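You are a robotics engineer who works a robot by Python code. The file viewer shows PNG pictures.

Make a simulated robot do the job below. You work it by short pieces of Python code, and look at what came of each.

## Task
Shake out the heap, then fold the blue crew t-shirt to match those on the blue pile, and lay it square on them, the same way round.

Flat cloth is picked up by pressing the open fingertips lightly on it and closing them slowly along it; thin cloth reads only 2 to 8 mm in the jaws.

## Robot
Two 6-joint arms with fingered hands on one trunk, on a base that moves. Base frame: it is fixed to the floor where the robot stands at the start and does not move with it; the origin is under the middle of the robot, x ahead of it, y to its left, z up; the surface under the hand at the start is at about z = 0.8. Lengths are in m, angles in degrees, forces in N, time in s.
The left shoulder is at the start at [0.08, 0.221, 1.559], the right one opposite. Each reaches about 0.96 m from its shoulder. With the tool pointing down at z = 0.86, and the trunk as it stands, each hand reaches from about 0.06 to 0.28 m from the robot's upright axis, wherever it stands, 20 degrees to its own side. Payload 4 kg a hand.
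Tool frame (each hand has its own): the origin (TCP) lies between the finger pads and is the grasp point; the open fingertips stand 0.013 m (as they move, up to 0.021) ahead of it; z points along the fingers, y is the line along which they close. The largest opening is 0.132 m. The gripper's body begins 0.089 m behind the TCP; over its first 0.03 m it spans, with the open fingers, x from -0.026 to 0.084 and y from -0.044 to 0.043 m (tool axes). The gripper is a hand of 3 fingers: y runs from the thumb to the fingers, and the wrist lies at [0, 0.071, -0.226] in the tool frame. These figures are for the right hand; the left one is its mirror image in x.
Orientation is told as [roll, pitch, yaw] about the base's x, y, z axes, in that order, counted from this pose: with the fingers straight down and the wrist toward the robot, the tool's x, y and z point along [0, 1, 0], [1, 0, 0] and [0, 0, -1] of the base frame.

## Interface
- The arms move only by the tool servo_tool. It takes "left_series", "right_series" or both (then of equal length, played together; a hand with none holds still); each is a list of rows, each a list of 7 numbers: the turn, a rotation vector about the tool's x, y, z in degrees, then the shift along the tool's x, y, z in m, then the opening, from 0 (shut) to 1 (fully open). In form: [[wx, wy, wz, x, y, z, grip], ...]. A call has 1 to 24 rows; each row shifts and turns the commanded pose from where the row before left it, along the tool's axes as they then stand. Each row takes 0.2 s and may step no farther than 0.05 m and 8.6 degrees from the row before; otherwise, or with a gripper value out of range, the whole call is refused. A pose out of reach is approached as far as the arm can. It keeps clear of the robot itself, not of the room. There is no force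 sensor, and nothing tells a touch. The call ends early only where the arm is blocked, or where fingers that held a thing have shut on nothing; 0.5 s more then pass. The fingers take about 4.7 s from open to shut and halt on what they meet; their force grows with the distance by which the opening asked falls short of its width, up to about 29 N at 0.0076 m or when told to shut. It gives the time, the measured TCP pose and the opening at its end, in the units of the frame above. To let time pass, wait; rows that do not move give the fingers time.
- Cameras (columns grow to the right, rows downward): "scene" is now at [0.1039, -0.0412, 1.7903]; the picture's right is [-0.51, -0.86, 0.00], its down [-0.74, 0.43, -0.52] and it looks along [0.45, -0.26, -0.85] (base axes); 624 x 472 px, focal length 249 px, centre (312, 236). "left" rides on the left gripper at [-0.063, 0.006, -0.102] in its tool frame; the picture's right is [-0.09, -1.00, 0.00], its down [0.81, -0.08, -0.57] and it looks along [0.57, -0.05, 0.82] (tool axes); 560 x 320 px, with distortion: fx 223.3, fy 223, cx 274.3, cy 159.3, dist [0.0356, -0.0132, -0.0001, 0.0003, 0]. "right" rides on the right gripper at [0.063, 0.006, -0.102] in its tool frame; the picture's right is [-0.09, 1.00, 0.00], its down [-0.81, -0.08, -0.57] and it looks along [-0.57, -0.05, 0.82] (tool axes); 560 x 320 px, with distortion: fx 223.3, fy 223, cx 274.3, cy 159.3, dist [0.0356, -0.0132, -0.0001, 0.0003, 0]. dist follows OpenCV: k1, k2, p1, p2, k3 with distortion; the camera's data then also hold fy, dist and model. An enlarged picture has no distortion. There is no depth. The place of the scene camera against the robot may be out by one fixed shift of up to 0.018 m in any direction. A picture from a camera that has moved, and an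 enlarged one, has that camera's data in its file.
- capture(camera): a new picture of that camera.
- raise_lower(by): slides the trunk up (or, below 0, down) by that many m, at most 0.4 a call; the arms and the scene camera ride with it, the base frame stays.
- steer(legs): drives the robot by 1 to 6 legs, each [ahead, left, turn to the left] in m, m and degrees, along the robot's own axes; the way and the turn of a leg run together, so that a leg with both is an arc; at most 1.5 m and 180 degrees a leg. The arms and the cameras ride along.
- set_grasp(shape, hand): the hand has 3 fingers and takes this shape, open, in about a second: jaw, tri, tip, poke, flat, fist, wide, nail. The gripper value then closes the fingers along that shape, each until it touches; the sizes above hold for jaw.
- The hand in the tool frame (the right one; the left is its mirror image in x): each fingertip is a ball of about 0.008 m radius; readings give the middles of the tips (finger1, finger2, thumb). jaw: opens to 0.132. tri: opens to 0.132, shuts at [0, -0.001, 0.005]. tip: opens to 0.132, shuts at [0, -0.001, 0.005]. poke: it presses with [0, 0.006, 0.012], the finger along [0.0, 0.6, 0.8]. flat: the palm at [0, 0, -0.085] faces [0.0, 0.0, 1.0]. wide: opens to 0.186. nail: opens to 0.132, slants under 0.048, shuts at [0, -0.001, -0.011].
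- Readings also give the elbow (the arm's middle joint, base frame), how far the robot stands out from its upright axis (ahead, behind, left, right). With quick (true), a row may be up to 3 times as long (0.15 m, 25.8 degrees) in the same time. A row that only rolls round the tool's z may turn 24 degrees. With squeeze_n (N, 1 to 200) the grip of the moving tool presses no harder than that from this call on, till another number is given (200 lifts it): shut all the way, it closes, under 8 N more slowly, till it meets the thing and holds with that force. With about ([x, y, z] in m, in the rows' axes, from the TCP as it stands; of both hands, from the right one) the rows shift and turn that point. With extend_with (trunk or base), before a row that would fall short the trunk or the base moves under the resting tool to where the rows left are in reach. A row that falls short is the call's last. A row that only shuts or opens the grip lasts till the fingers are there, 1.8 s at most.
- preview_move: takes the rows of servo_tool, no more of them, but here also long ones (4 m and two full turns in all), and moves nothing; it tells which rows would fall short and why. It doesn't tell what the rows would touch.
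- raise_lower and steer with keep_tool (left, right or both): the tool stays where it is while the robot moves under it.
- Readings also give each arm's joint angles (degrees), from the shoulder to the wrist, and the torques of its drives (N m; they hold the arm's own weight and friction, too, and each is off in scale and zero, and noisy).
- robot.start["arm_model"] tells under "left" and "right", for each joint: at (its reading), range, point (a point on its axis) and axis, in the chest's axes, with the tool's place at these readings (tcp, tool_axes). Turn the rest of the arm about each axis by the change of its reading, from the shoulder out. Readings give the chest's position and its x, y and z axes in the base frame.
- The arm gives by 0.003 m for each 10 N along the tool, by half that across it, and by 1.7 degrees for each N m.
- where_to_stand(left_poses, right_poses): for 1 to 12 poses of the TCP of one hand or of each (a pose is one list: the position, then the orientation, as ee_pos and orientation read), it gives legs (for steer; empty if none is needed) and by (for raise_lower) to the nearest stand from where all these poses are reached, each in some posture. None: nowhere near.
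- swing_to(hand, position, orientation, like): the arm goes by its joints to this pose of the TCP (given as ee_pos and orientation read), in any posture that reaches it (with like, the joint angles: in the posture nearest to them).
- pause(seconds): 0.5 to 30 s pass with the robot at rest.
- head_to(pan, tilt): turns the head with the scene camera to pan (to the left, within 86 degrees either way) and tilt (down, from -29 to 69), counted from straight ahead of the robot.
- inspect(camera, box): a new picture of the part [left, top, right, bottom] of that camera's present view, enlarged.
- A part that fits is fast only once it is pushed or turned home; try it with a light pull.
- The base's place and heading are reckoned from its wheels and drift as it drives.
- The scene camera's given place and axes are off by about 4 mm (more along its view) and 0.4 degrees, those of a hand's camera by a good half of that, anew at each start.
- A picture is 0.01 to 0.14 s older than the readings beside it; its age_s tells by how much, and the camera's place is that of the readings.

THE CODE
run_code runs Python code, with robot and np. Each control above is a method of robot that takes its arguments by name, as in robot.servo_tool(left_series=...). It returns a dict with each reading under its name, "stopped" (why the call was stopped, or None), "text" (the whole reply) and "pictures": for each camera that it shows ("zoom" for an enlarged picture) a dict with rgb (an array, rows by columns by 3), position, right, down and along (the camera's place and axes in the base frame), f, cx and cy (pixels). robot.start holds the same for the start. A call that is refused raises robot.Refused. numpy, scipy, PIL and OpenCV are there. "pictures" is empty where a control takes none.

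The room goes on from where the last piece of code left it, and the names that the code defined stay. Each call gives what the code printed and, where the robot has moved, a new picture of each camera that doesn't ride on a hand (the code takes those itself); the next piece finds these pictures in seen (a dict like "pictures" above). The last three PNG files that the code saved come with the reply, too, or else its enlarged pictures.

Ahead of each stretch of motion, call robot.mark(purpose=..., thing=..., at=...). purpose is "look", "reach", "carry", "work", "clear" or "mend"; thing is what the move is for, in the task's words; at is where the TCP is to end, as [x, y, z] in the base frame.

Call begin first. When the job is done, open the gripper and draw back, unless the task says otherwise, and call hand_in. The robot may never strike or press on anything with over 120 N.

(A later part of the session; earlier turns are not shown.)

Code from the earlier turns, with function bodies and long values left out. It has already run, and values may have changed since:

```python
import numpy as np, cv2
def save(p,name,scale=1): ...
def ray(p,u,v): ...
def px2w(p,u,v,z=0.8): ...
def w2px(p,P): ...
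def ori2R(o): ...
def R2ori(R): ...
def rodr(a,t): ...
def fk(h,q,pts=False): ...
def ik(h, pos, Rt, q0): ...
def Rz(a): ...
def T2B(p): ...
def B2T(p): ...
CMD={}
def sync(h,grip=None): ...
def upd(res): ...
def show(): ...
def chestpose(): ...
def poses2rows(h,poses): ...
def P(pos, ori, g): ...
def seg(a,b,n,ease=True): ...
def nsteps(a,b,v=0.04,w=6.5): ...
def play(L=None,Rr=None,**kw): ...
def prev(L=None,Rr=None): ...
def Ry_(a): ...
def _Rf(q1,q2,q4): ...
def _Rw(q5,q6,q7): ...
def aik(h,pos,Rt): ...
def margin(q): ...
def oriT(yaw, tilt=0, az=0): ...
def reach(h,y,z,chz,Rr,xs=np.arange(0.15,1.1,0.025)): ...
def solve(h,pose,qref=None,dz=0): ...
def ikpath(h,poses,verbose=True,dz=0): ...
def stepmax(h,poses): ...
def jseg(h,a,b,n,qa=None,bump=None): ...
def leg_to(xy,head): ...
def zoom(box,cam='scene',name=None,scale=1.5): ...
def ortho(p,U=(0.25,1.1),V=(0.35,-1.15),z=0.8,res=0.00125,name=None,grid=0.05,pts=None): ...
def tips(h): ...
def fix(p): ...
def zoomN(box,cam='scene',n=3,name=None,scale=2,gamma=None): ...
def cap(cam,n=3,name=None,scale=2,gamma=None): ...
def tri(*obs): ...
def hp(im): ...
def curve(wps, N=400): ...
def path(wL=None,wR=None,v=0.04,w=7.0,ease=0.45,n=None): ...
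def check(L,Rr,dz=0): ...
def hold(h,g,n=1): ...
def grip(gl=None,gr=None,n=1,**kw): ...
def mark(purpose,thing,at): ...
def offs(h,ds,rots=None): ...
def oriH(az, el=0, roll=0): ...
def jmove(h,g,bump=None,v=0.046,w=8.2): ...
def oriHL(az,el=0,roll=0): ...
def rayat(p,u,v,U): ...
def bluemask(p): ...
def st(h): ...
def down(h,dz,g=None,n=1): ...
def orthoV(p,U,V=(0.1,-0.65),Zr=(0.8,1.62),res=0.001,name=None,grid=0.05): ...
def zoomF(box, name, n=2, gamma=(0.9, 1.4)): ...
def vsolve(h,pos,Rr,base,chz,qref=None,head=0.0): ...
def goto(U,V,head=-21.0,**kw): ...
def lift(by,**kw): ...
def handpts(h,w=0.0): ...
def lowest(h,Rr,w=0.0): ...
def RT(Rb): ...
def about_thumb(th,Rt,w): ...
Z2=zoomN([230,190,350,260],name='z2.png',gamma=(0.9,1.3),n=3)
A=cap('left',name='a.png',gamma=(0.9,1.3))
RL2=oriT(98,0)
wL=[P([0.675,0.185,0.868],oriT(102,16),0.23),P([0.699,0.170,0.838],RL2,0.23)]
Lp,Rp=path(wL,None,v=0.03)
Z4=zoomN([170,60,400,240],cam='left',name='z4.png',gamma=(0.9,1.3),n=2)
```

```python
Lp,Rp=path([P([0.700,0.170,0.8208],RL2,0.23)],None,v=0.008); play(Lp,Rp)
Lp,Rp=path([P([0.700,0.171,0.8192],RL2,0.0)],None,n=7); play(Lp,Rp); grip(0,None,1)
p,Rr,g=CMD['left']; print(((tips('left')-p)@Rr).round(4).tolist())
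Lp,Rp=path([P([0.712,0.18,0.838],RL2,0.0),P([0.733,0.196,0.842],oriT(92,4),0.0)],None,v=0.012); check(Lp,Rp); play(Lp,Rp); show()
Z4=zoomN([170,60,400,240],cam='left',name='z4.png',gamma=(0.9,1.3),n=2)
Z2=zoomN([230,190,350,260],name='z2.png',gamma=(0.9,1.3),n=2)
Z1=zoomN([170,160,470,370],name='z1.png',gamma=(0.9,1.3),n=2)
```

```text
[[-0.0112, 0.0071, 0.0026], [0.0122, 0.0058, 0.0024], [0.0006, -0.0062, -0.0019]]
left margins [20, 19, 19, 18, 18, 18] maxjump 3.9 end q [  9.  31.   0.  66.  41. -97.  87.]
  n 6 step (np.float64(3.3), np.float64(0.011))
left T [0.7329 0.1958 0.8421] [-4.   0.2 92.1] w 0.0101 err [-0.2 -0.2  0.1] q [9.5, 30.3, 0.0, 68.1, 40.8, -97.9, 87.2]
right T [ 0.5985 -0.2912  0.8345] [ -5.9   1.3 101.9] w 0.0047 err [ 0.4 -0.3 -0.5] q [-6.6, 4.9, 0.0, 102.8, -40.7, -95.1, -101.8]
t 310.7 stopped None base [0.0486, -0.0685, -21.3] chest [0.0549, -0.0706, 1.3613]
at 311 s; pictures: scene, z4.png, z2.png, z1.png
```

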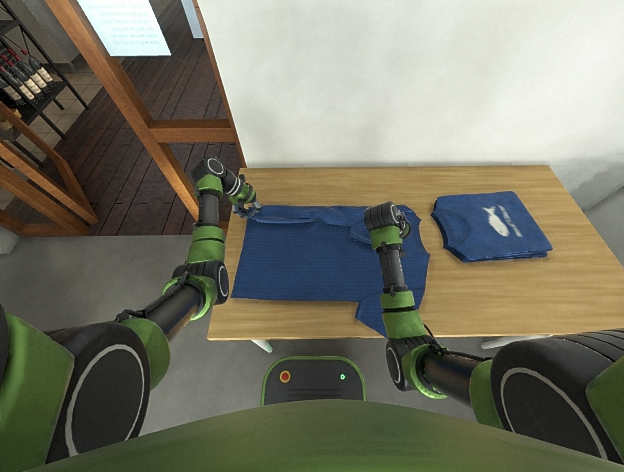

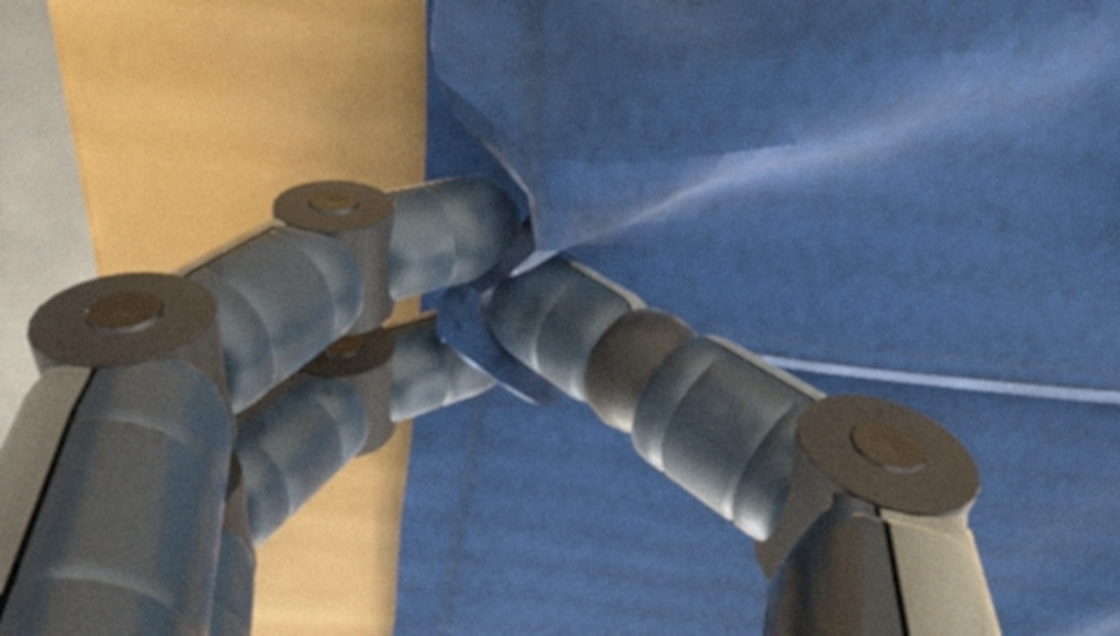

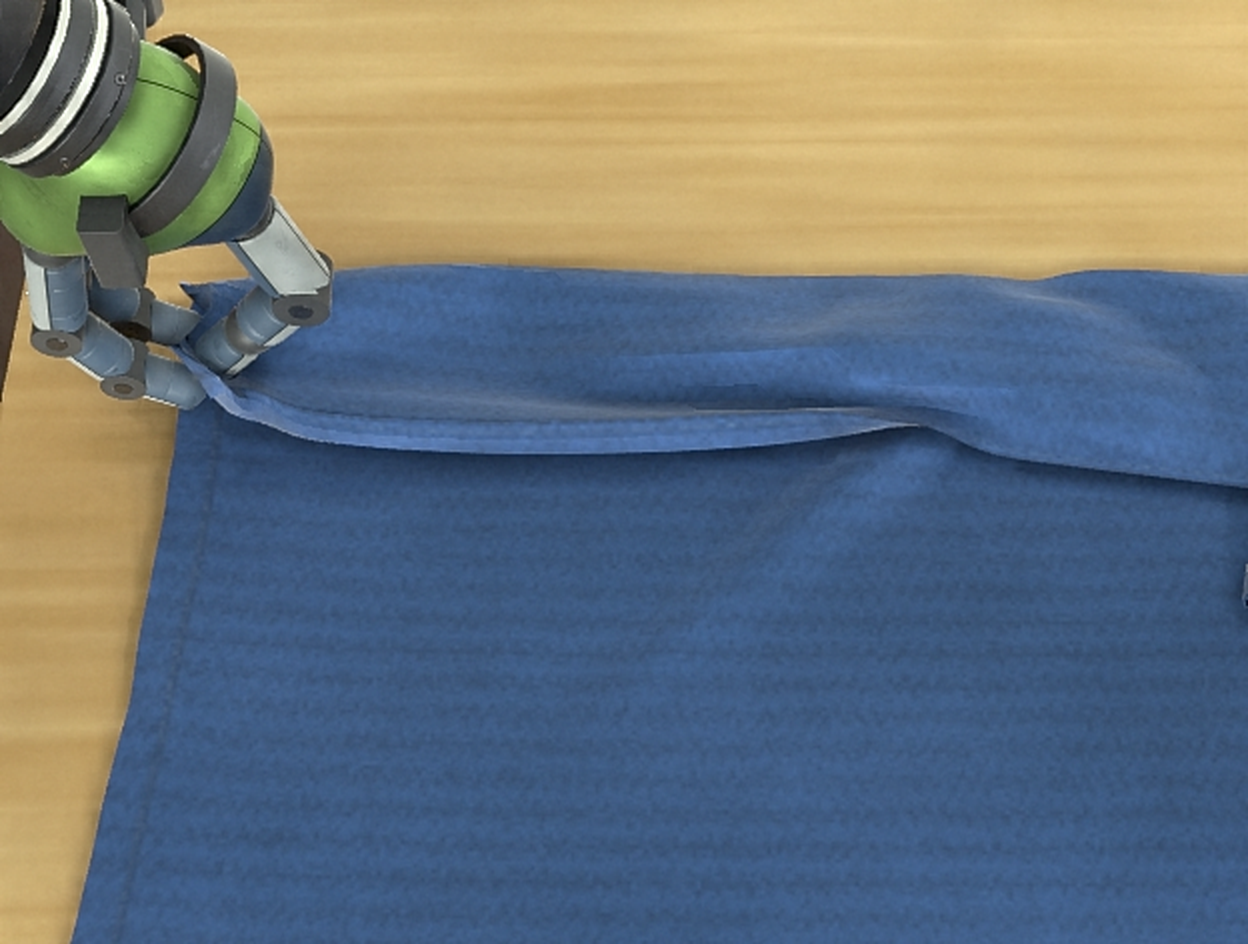

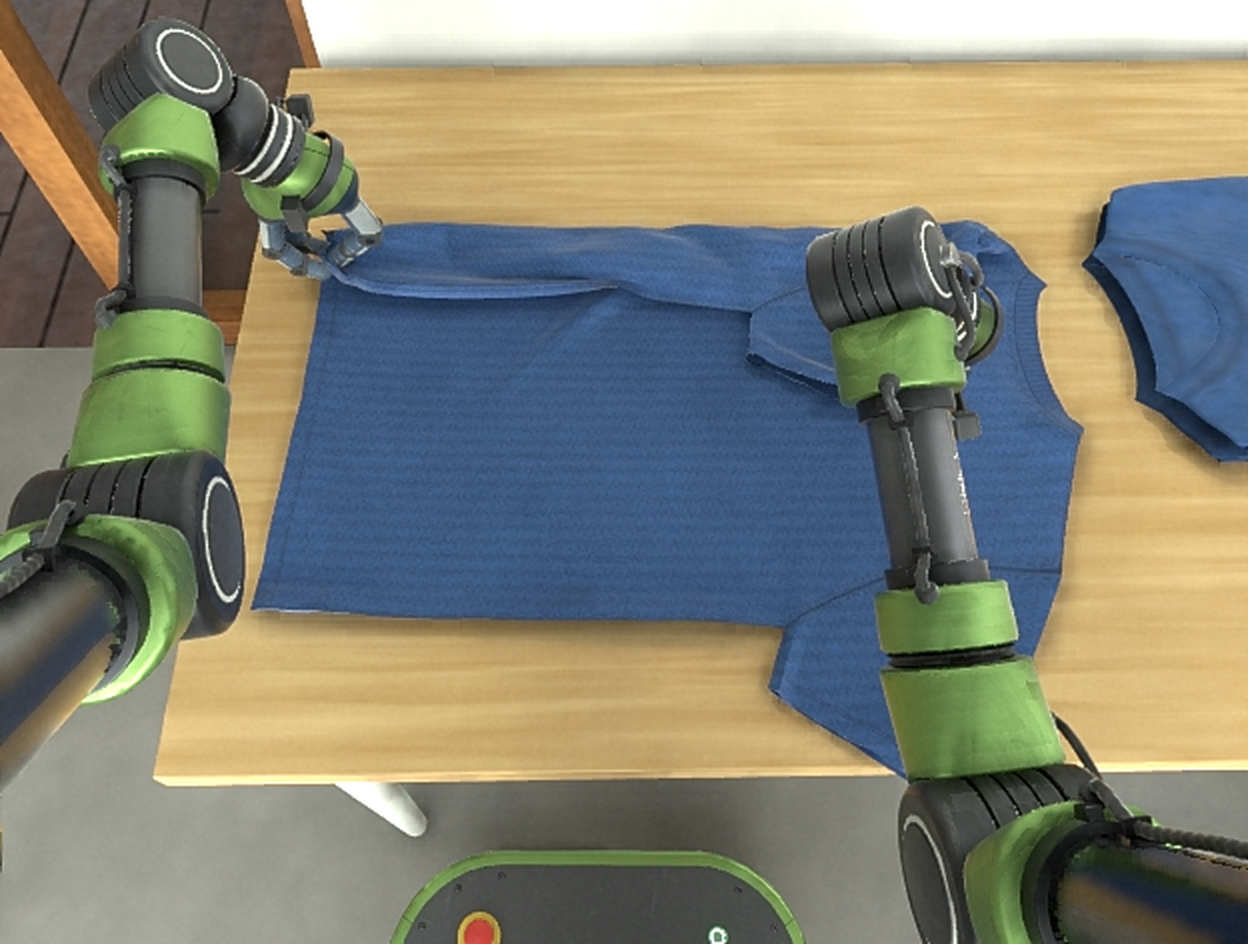

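```python
sync('left'); sync('right')
wL=[P([0.726,0.209,0.836],oriT(92,4),0.0),P([0.724,0.209,0.828],oriT(92,4),0.0)]
wR=[P([0.595,-0.293,0.831],oriT(102,5),0.0),P([0.593,-0.294,0.827],oriT(102,4),0.0)]
Lp,Rp=path(wL,wR,v=0.007); play(Lp,Rp)
Z1=zoomN([170,160,470,370],name='z1.png',gamma=(0.9,1.3),n=2)
mark('clear','far side fold of the t-shirt',[0.54,-0.33,0.89])
grip(0.25,0.25,1)
Z4=zoomN([170,60,400,240],cam='left',name='z4.png',gamma=(0.9,1.3),n=2)
Z5=zoomN([160,40,400,240],cam='right',name='z5.png',gamma=(0.9,1.3),n=2); show()
```

```text
left T [0.7247 0.2094 0.828 ] [-4.   0.1 92.1] w 0.0335 err [0.8 0.1 0. ] q [11.0, 29.2, 0.0, 67.5, 40.6, -97.6, 85.0]
right T [ 0.5931 -0.2936  0.8268] [ -4.    0.9 102. ] w 0.0353 err [ 0.2  0.4 -0.2] q [-6.2, 5.0, 0.0, 101.5, -40.5, -95.5, -102.6]
t 313.7 stopped None base [0.0486, -0.0685, -21.3] chest [0.0549, -0.0705, 1.3613]
at 314 s; pictures: scene, z1.png, z4.png, z5.png
```

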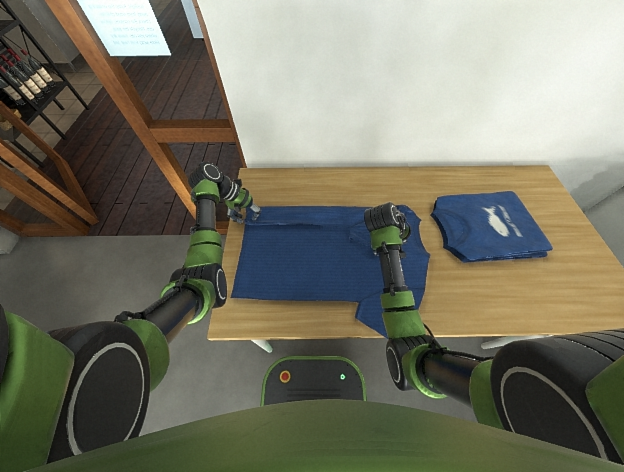

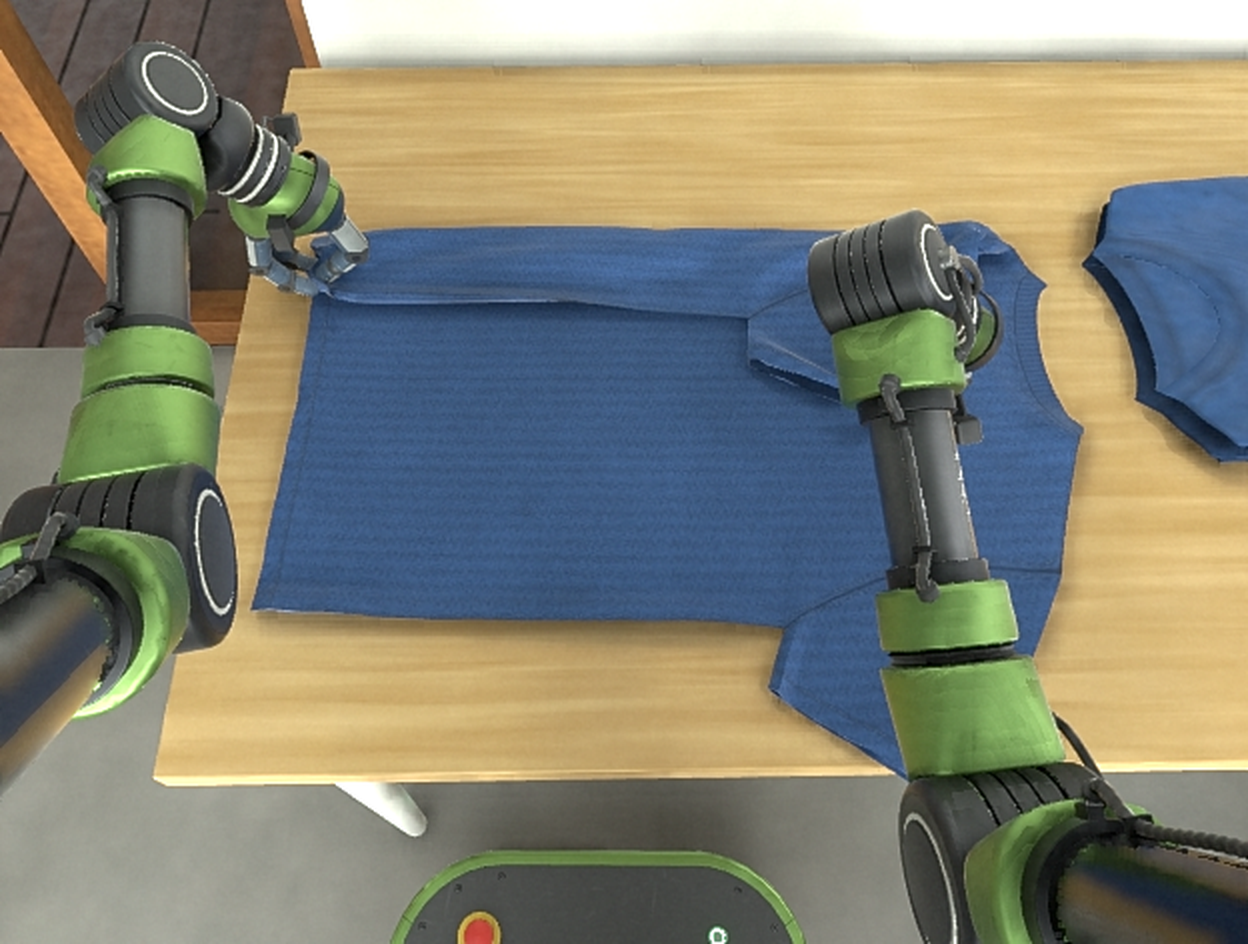

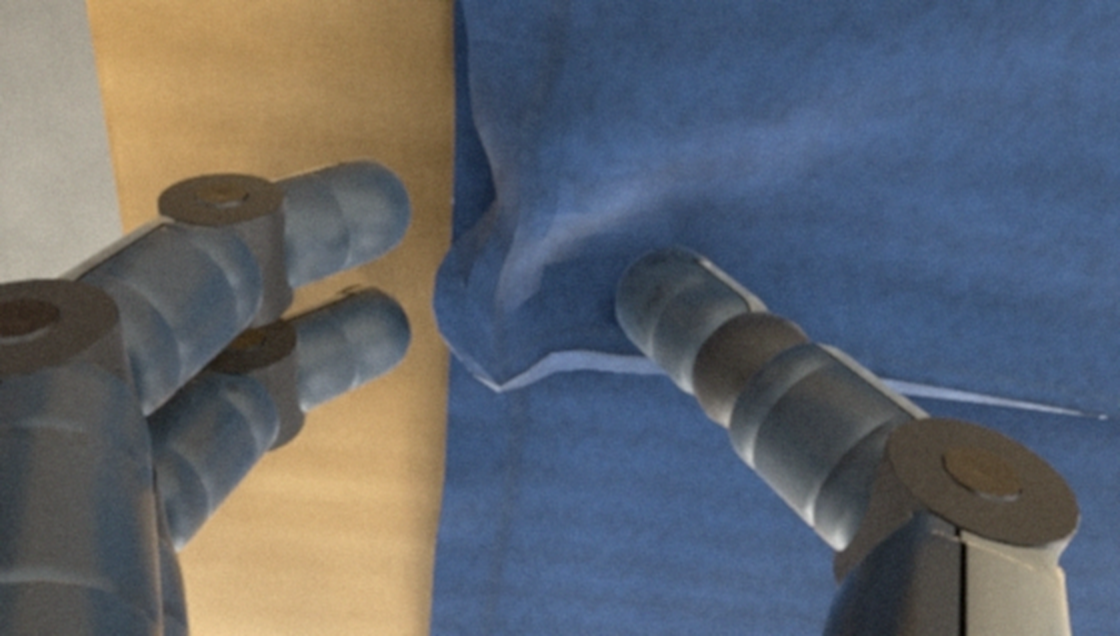

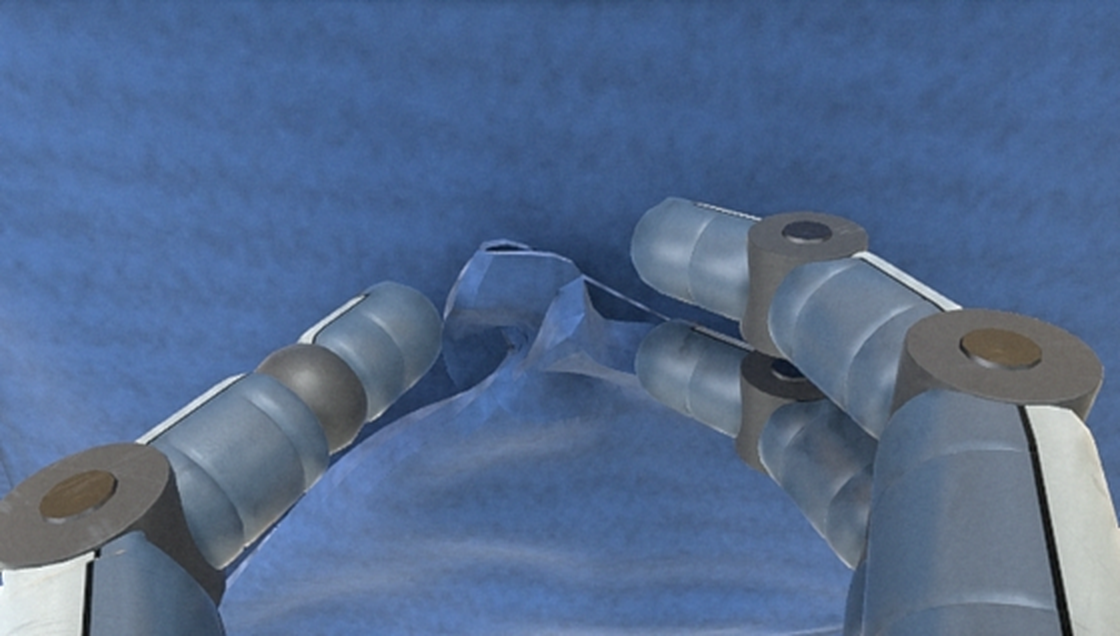

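```python
for bU,ch in ((0.07,1.361),(0.07,1.42),(0.02,1.38),(-0.02,1.36)):
  bb=(bU,-0.047)
  for yaw in (150,165,180):
    print(bU,ch,yaw,'R',vsolve('right',[0.305,-0.293,0.818],oriT(yaw,20,yaw-180),bb,ch,qref=[10,-30,0,120,-10,-50,-150]),
          vsolve('right',[0.516,-0.295,1.025],oriT(yaw,0),bb,ch,qref=[10,0,0,120,-10,-80,-150]),
          vsolve('right',[0.712,-0.295,0.835],oriT(yaw,-20,yaw-180),bb,ch,qref=[0,20,0,80,-10,-80,-150]))
  for yaw in (150,165):
    print('     L',vsolve('left',[0.44,0.2,0.815],oriT(yaw,0),bb,ch,qref=[10,0,0,120,10,-80,150]),vsolve('left',[0.57,0.2,0.835],oriT(yaw,-30,0),bb,ch,qref=[10,0,0,120,10,-80,150]))
```

```text
0.07 1.361 150 R ([-56, -53, 0, 132, -61, -81, -83], 13) ([-1, 6, 0, 139, -21, -108, -162], 7) ([3, 31, 0, 66, -9, -80, -153], 18)
0.07 1.361 165 R ([-33, -59, 0, 133, -63, -46, -97], 7) ([2, 5, 0, 140, -9, -105, -172], 0) ([3, 32, 0, 66, -4, -78, -168], 4)
0.07 1.361 180 R ([66, -57, 0, 133, -117, 62, -91], 8) ([5, 5, 0, 140, 4, -105, 177], -4) ([3, 32, 0, 66, 1, -77, 177], -5)
     L ([15, -22, 0, 125, 28, -74, 134], 21) ([7, 16, 0, 88, 20, -100, 152], 15)
     L ([11, -24, 0, 126, 18, -66, 152], 19) ([5, 15, 0, 90, 10, -97, 164], 7)
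0.07 1.42 150 R ([-56, -49, 0, 121, -62, -77, -76], 16) ([-1, -1, 0, 134, -20, -97, -157], 12) ([3, 32, 0, 55, -10, -69, -151], 20)
0.07 1.42 165 R ([-33, -54, 0, 122, -70, -43, -88], 11) ([2, -2, 0, 135, -8, -93, -170], 1) ([3, 32, 0, 55, -4, -67, -167], 4)
0.07 1.42 180 R ([66, -53, 0, 122, -113, 59, -98], 12) ([5, -3, 0, 136, 4, -93, 176], -3) ([3, 32, 0, 55, 1, -67, 177], -4)
     L ([15, -22, 0, 115, 30, -65, 129], 31) ([7, 16, 0, 79, 19, -91, 149], 23)
     L ([11, -24, 0, 117, 20, -57, 148], 23) ([5, 15, 0, 81, 10, -87, 163], 9)
0.02 1.38 150 R ([-29, -46, 0, 128, -60, -59, -99], 19) ([-1, 10, 0, 129, -20, -102, -160], 12) ([3, 43, 0, 43, -10, -68, -151], 21)
0.02 1.38 165 R ([-9, -50, 0, 129, -47, -29, -125], 16) ([2, 9, 0, 130, -9, -100, -171], 0) ([3, 43, 0, 42, -5, -66, -167], 5)
0.02 1.38 180 R ([23, -50, 0, 129, -134, 28, -54], 16) ([5, 9, 0, 130, 3, -99, 177], -4) ([3, 43, 0, 42, 1, -65, 177], -5)
     L ([12, -15, 0, 116, 27, -72, 136], 30) ([6, 24, 0, 73, 19, -93, 150], 21)
     L ([9, -16, 0, 118, 17, -65, 154], 18) ([5, 23, 0, 76, 10, -90, 164], 8)
-0.02 1.36 150 R ([-21, -40, 0, 129, -54, -56, -111], 17) ([-1, 17, 0, 123, -20, -103, -160], 11) far 0.723
-0.02 1.36 165 R ([-6, -44, 0, 130, -35, -33, -139], 16) ([1, 16, 0, 124, -9, -101, -171], 0) far 0.724
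-0.02 1.36 180 R ([15, -44, 0, 131, -154, 29, -31], 16) ([4, 16, 0, 124, 3, -100, 177], -5) far 0.724
     L ([11, -8, 0, 114, 26, -75, 139], 32) ([6, 32, 0, 65, 19, -92, 150], 21)
     L ([8, -10, 0, 115, 16, -68, 156], 15) ([4, 30, 0, 68, 10, -89, 164], 8)
at 314 s; pictures: none, as the robot has not moved
```

```python
for bU,ch in ((0.07,1.41),(0.07,1.45),(0.03,1.41)):
  bb=(bU,-0.047)
  for yaw in (0,20):
    print(bU,ch,yaw,'R',vsolve('right',[0.26,-0.293,0.808],oriT(yaw,50,yaw),bb,ch,qref=[10,-30,0,120,-10,-50,0]),
          vsolve('right',[0.37,-0.295,0.96],oriT(yaw,55,yaw),bb,ch,qref=[10,0,0,120,-10,-80,0]),
          vsolve('right',[0.516,-0.295,1.025],oriT(yaw,50,yaw),bb,ch,qref=[10,0,0,120,-10,-80,0]),
          vsolve('right',[0.712,-0.295,0.835],oriT(yaw,15,yaw),bb,ch,qref=[0,20,0,80,-10,-80,0]))
Z3=zoomN([345,280,440,355],name='z3.png',gamma=(0.9,1.3),n=3)
Z2=zoomN([215,270,285,320],name='z2.png',gamma=(0.9,1.3),n=3)
```

```text
0.07 1.41 0 R ([123, -54, 0, 124, 8, -76, -125], -15) ([20, -50, 0, 147, 5, -83, -20], 0) ([7, -13, 0, 142, 1, -119, -6], -4) ([3, 32, 0, 57, -1, -114, -3], 0)
0.07 1.41 20 R ([98, -48, 0, 123, 9, -80, -119], 9) ([42, -43, 0, 145, 13, -95, -60], 1) ([16, -11, 0, 140, 7, -121, -32], -6) ([3, 32, 0, 57, -10, -112, -24], 2)
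0.07 1.45 0 R ([123, -51, 0, 116, 9, -71, -126], -15) ([20, -50, 0, 141, 5, -77, -21], 6) ([7, -17, 0, 138, 1, -111, -6], 3) ([3, 34, 0, 47, -1, -106, -3], 8)
0.07 1.45 20 R ([98, -45, 0, 115, 9, -75, -120], 9) ([42, -43, 0, 139, 13, -89, -62], 8) ([16, -14, 0, 136, 6, -113, -33], 1) ([3, 34, 0, 48, -10, -105, -23], 10)
0.03 1.41 0 R ([49, -53, 0, 124, 8, -65, -52], 12) ([14, -42, 0, 145, 4, -89, -13], 1) ([6, -7, 0, 137, 1, -120, -5], -4) ([3, 42, 0, 39, -1, -107, -3], 8)
0.03 1.41 20 R ([66, -47, 0, 123, 10, -76, -89], 19) ([32, -36, 0, 143, 12, -97, -50], 4) ([14, -5, 0, 134, 6, -121, -30], -6) ([2, 42, 0, 40, -10, -105, -23], 10)
at 314 s; pictures: z3.png, z2.png
```

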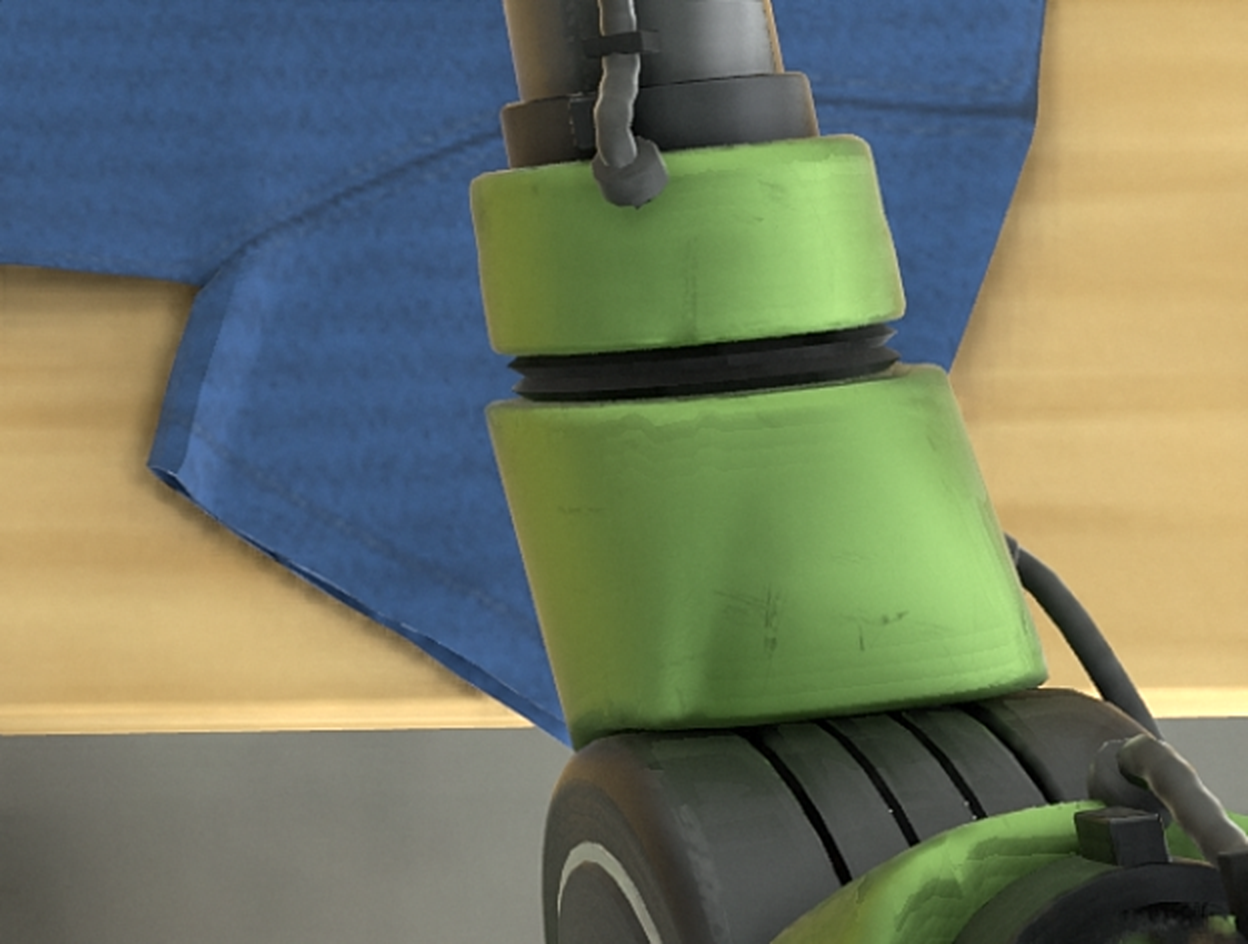

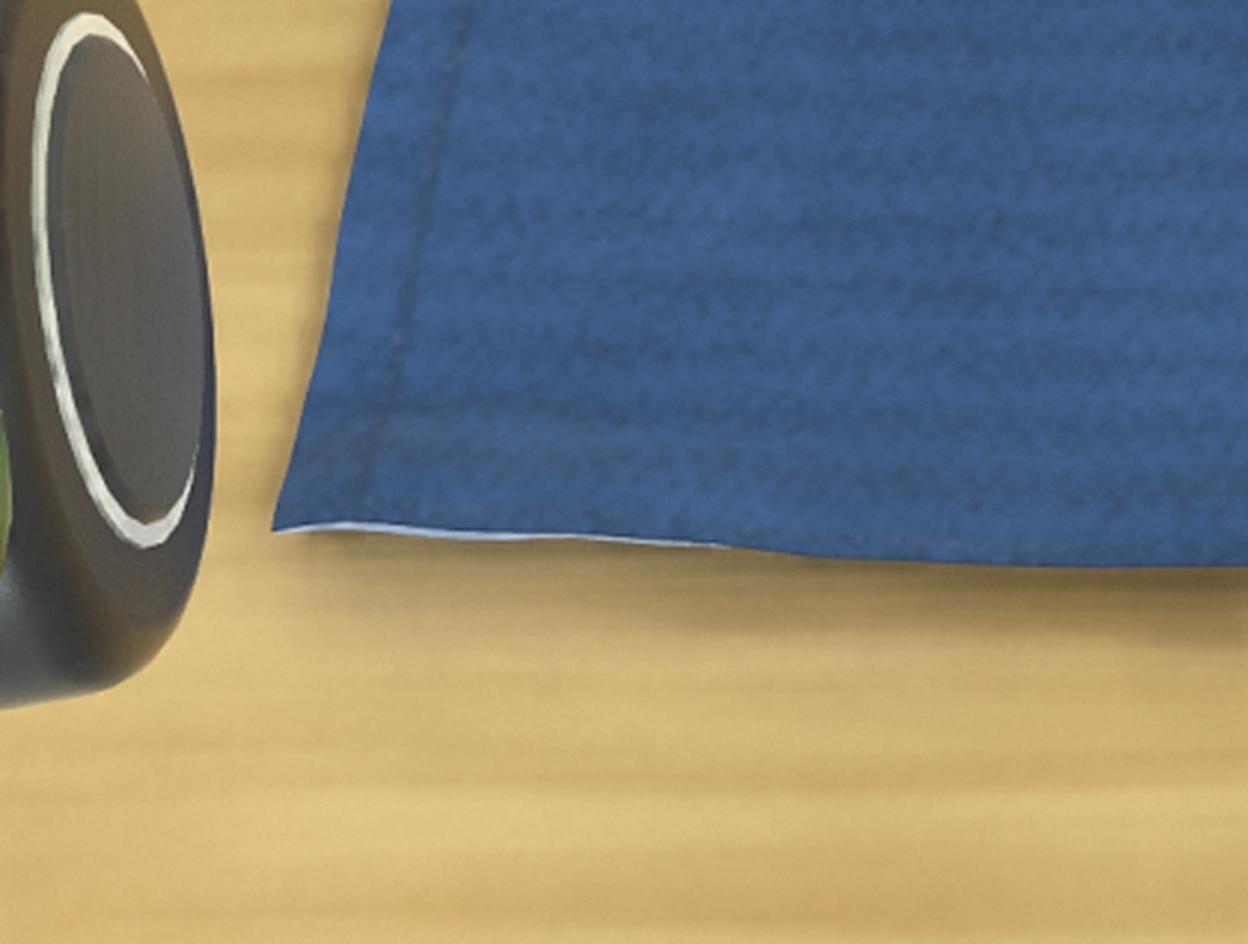

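```python
sync('left'); sync('right')
wL=[P([0.72,0.21,0.852],oriT(93,4),0.25),P([0.63,0.215,0.885],oriT(120,8),0.25)]
wR=[P([0.588,-0.294,0.852],oriT(103,4),0.27),P([0.50,-0.30,0.885],oriT(128,12,-20),0.3)]
Lp,Rp=path(wL,wR,v=0.03); check(Lp,Rp); play(Lp,Rp)
mark('reach','near sleeve tip and near hem corner',[0.302,-0.30,0.816])
goto(0.0,-0.047); show()
Z1=zoomN([170,130,470,340],name='z1.png',gamma=(0.9,1.3),n=2); ortho(Z1,(0.25,0.9),(0.3,-0.6),0.808,0.00075,name='o.png')
A=cap('left',name='a.png',gamma=(0.9,1.3))
```

```text
left margins [17, 16, 17, 19, 21, 22, 23] maxjump 8.0 end q [ 14.   9.   0. 105.  40. -92. 113.]
  n 7 step (np.float64(6.2), np.float64(0.025))
right margins [19, 18, 21, 24, 24, 20, 18] maxjump 5.7 end q [  -8.  -15.    0.  129.  -40.  -81. -123.]
  n 7 step (np.float64(6.0), np.float64(0.024))
base T [ 0.    -0.048  0.   ] -20.9 None
left T [0.5584 0.2174 0.8853] [ -6.9   4.2 119.8] w 0.0337 err [0. 0. 0.] q [14.3, 8.7, 0.0, 106.0, 40.4, -92.7, 113.2]
right T [ 0.4312 -0.2987  0.8857] [ -6.3  10.  127.8] w 0.0392 err [0. 0. 0.] q [-8.4, -15.8, 0.0, 129.9, -39.4, -81.4, -123.1]
t 317.7 stopped None base [-0.0171, -0.0447, -20.9] chest [-0.0116, -0.0455, 1.3613]
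at 318 s; pictures: scene, z1.png, o.png, a.png
```

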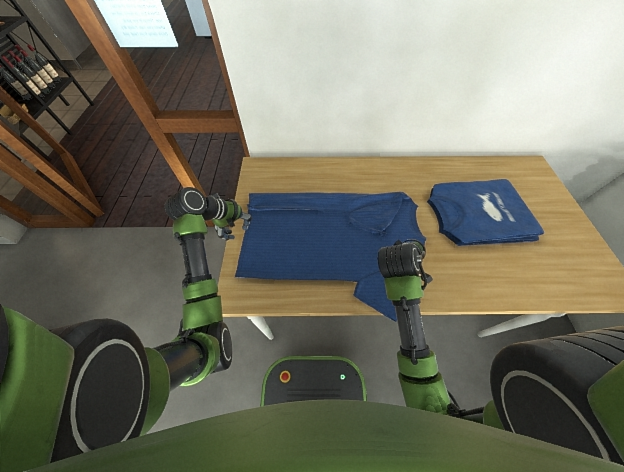

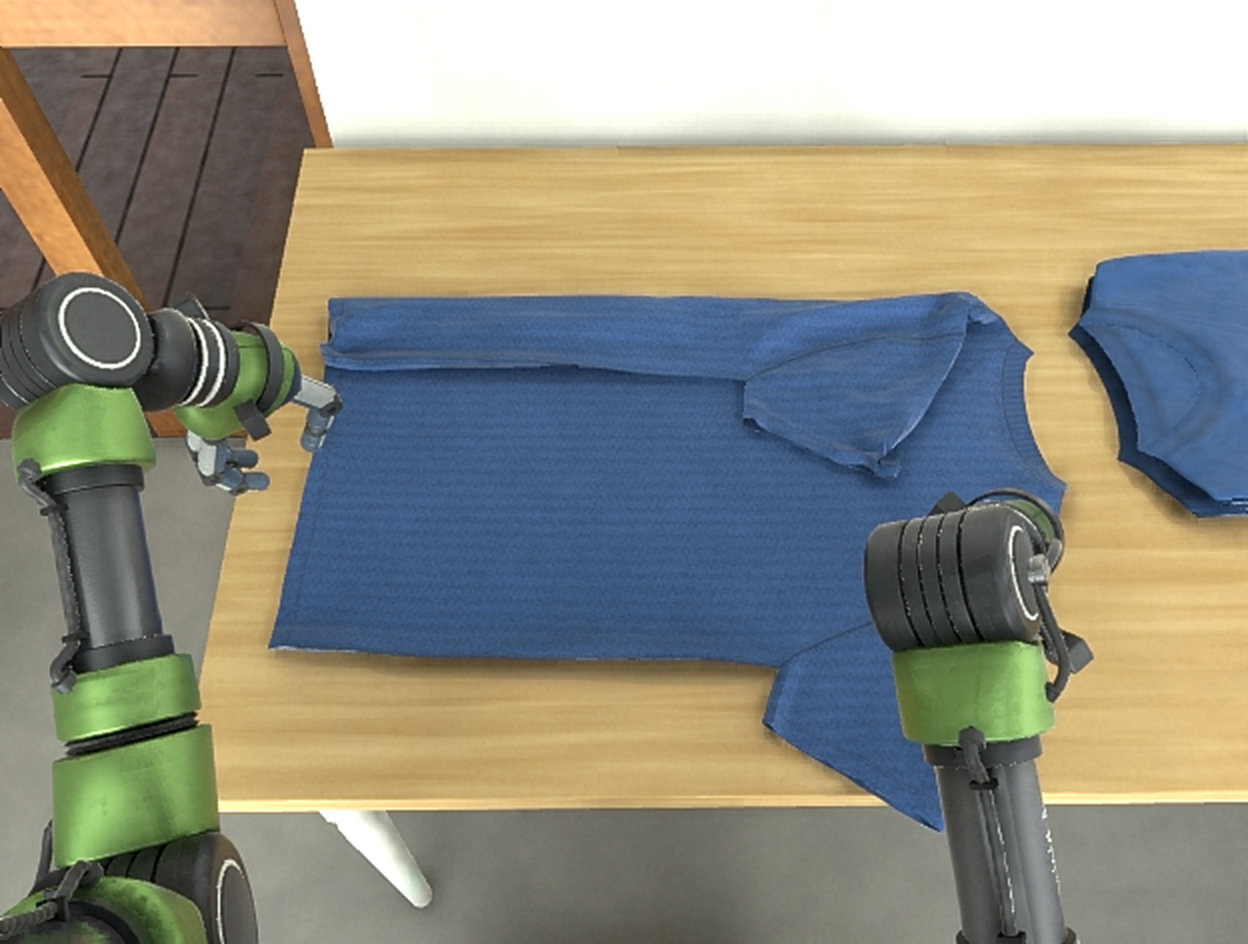

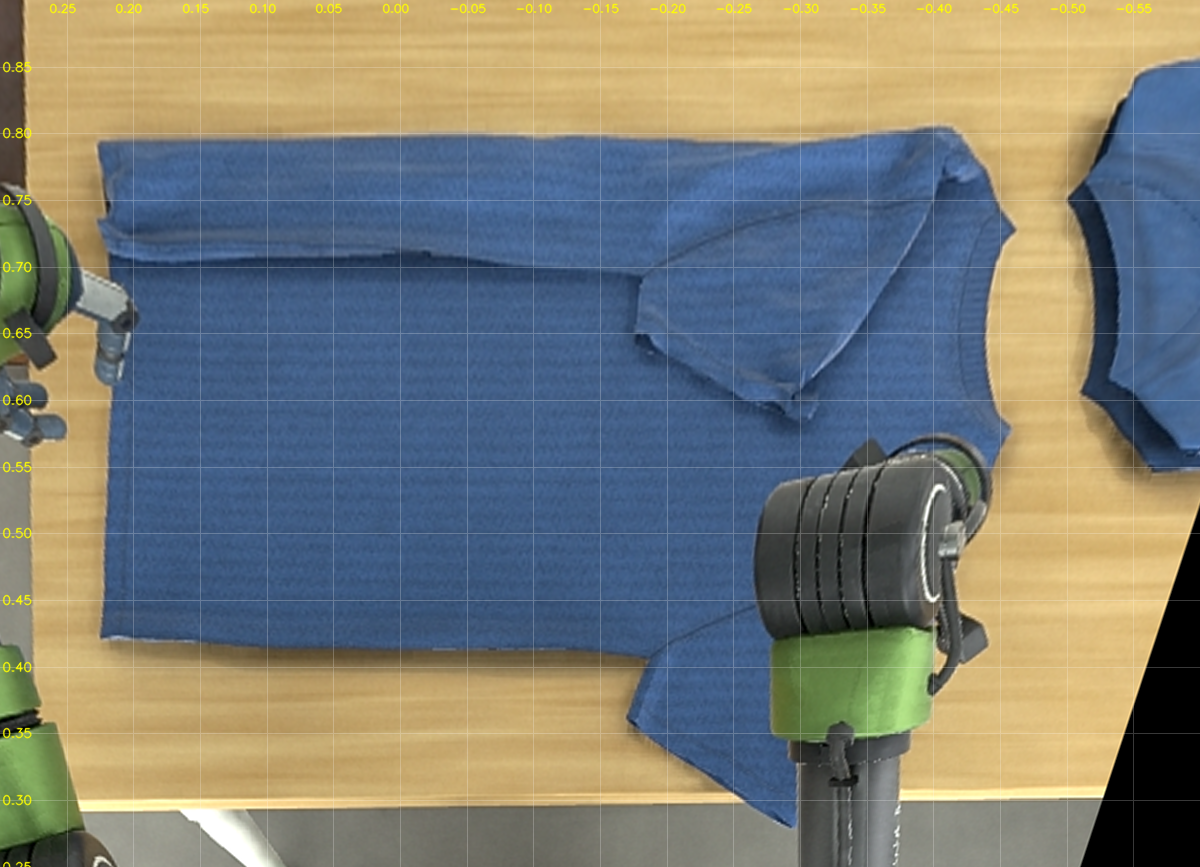

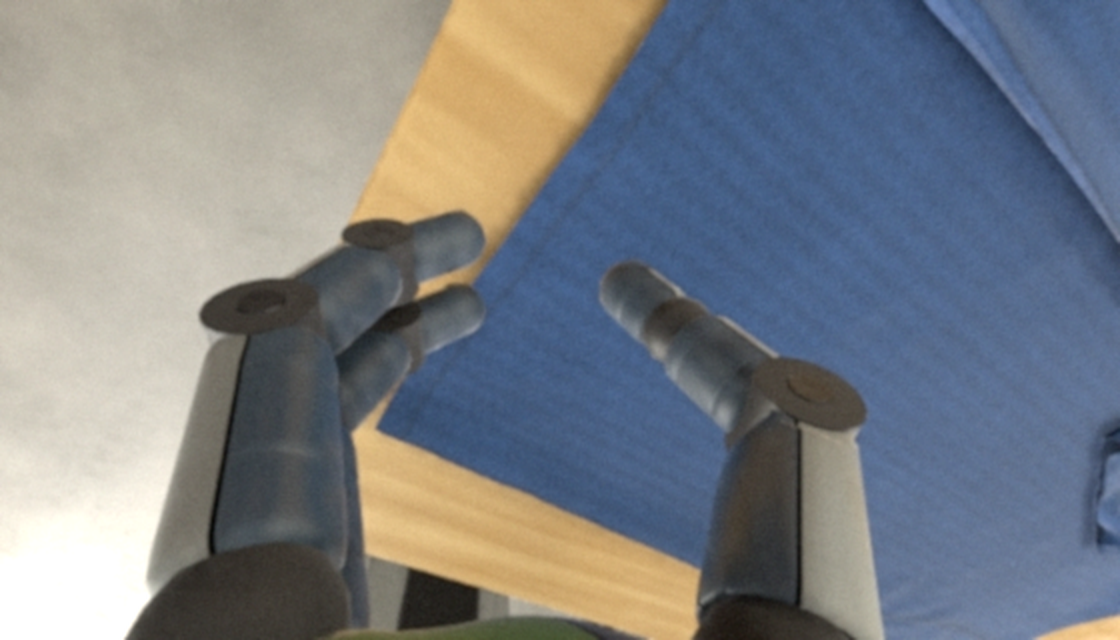

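```python
Z2=zoomN([220,250,290,300],name='z2.png',gamma=(0.9,1.3),n=3)
Z3=zoomN([360,285,430,335],name='z3.png',gamma=(0.9,1.3),n=3)
Z4=zoomN([160,170,360,310],cam='left',name='z4.png',gamma=(0.9,1.3),n=3)
print(tri((Z1,270/2,649/2),(A,378/2,429/2)))
```

```text
(array([0.4206, 0.2225, 0.8094]), [0.0006, 0.0006])
at 318 s; pictures: z2.png, z3.png, z4.png
```

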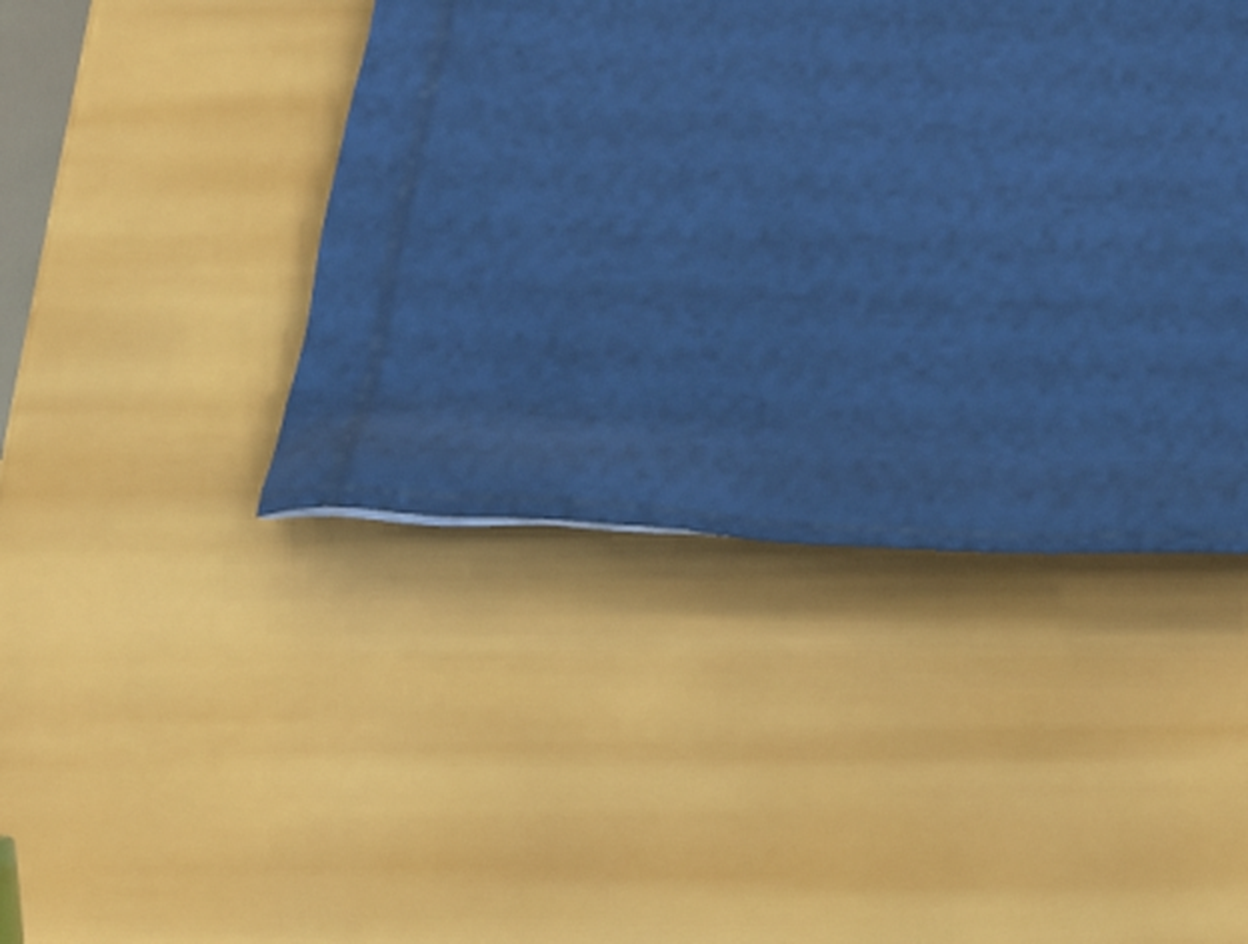

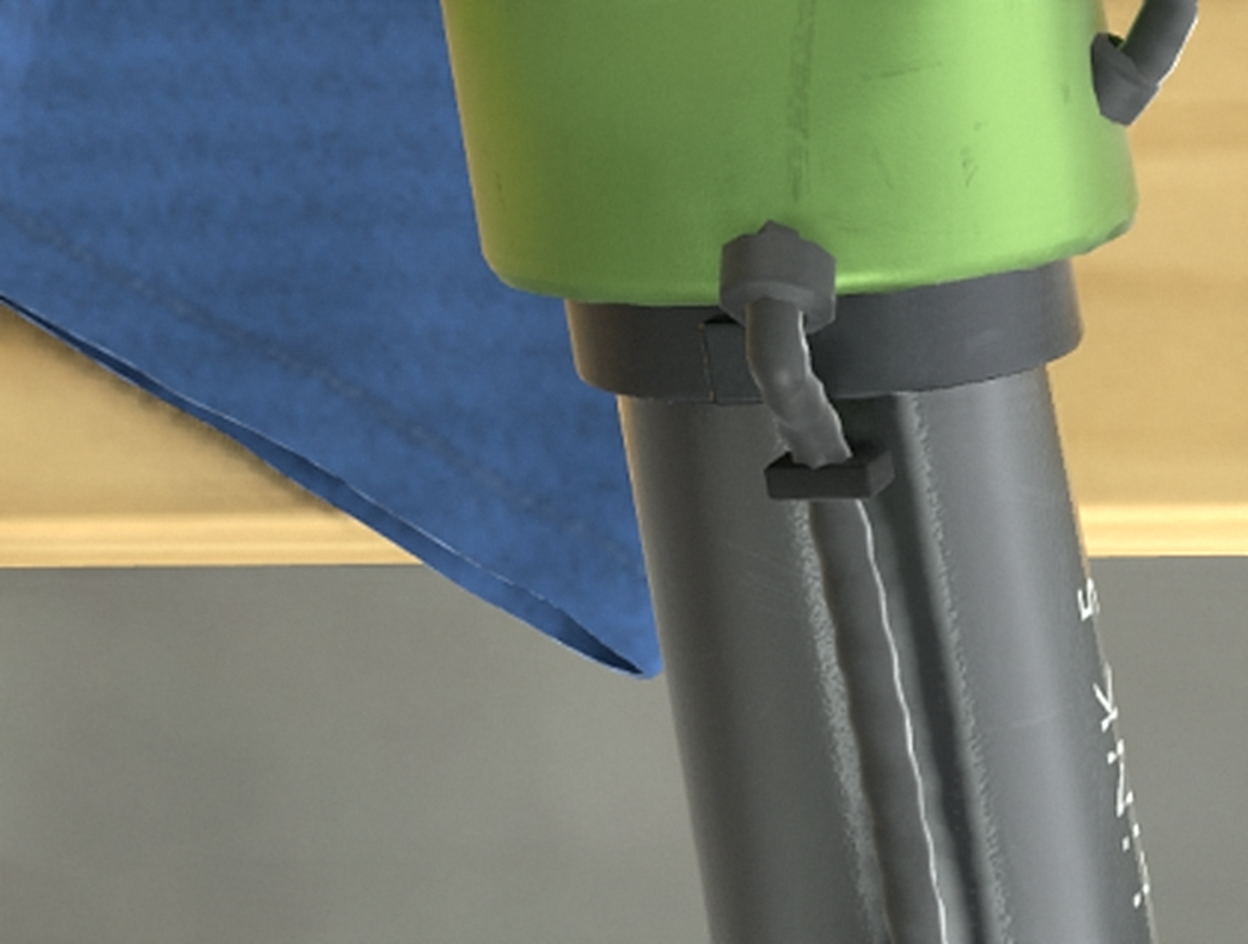

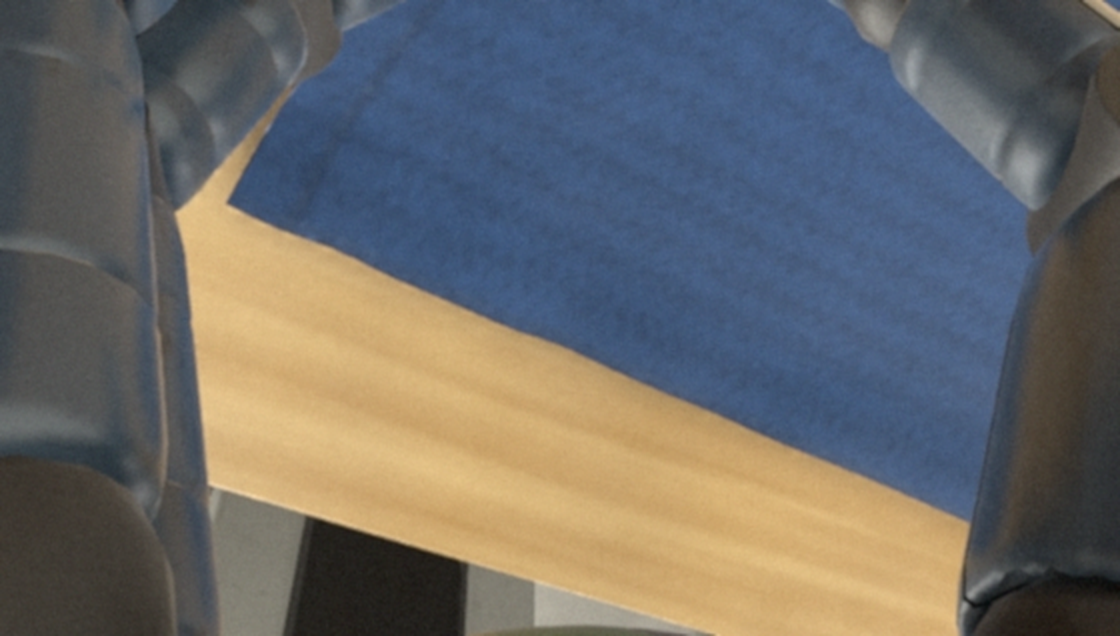

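```python
print('corner',tri((Z2,258/2,517/2),(Z4,228/2,204/2)))
print('stitch',tri((Z2,340/2,506/2),(Z4,298/2,236/2)))
for (u,v) in ((440,517),(600,522),(800,543),(1100,552)):
    print(u,[(z,B2T(px2w(Z2,u/2,v/2,z))[:2].round(3).tolist(),(np.array(w2px(Z4,px2w(Z2,u/2,v/2,z)))*2).round(0).tolist()) for z in (0.805,0.812,0.82)])
print('edge top',B2T(px2w(Z3,300/2,520/2,0.802)),B2T(px2w(Z3,1150/2,512/2,0.802)),'bottom',B2T(px2w(Z3,300/2,565/2,0.775)))
print('edge from left cam',B2T(px2w(Z4,400/2,541/2,0.802)))
print('T',[B2T(px2w(Z3,645/2,678/2,z)).round(4) for z in (0.80,0.808)])
```

```text
corner (array([0.4203, 0.2237, 0.81  ]), [0.0006, 0.0006])
stitch (array([0.4217, 0.2073, 0.8126]), [0.0011, 0.0011])
440 [(0.805, [0.422, 0.191], [362.0, 236.0]), (0.812, [0.419, 0.189], [359.0, 269.0]), (0.82, [0.416, 0.187], [357.0, 308.0])]
600 [(0.805, [0.421, 0.161], [470.0, 285.0]), (0.812, [0.419, 0.159], [469.0, 317.0]), (0.82, [0.415, 0.157], [467.0, 354.0])]
800 [(0.805, [0.417, 0.123], [588.0, 347.0]), (0.812, [0.415, 0.121], [588.0, 378.0]), (0.82, [0.411, 0.12], [587.0, 414.0])]
1100 [(0.805, [0.416, 0.066], [751.0, 419.0]), (0.812, [0.413, 0.065], [752.0, 448.0]), (0.82, [0.41, 0.064], [753.0, 483.0])]
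edge top [ 0.30745798 -0.23989648  0.802     ] [ 0.3094162  -0.38997763  0.802     ] bottom [ 0.30648752 -0.24574847  0.775     ]
edge from left cam [0.31725034 0.12298868 0.802     ]
T [array([ 0.2811, -0.2966,  0.8   ]), array([ 0.2793, -0.294 ,  0.808 ])]
at 318 s; pictures: none, as the robot has not moved
```

```python
Z6=zoomN([225,295,285,335],name='z6.png',gamma=(0.9,1.3),n=3)
for z in (0.79,0.795,0.80,0.805): print(z,B2T(px2w(Z4,400/2,541/2,z)).round(4))
```

```text
0.79 [0.2998 0.1147 0.79  ]
0.795 [0.307  0.1182 0.795 ]
0.8 [0.3143 0.1216 0.8   ]
0.805 [0.3216 0.1251 0.805 ]
at 318 s; pictures: z6.png
```

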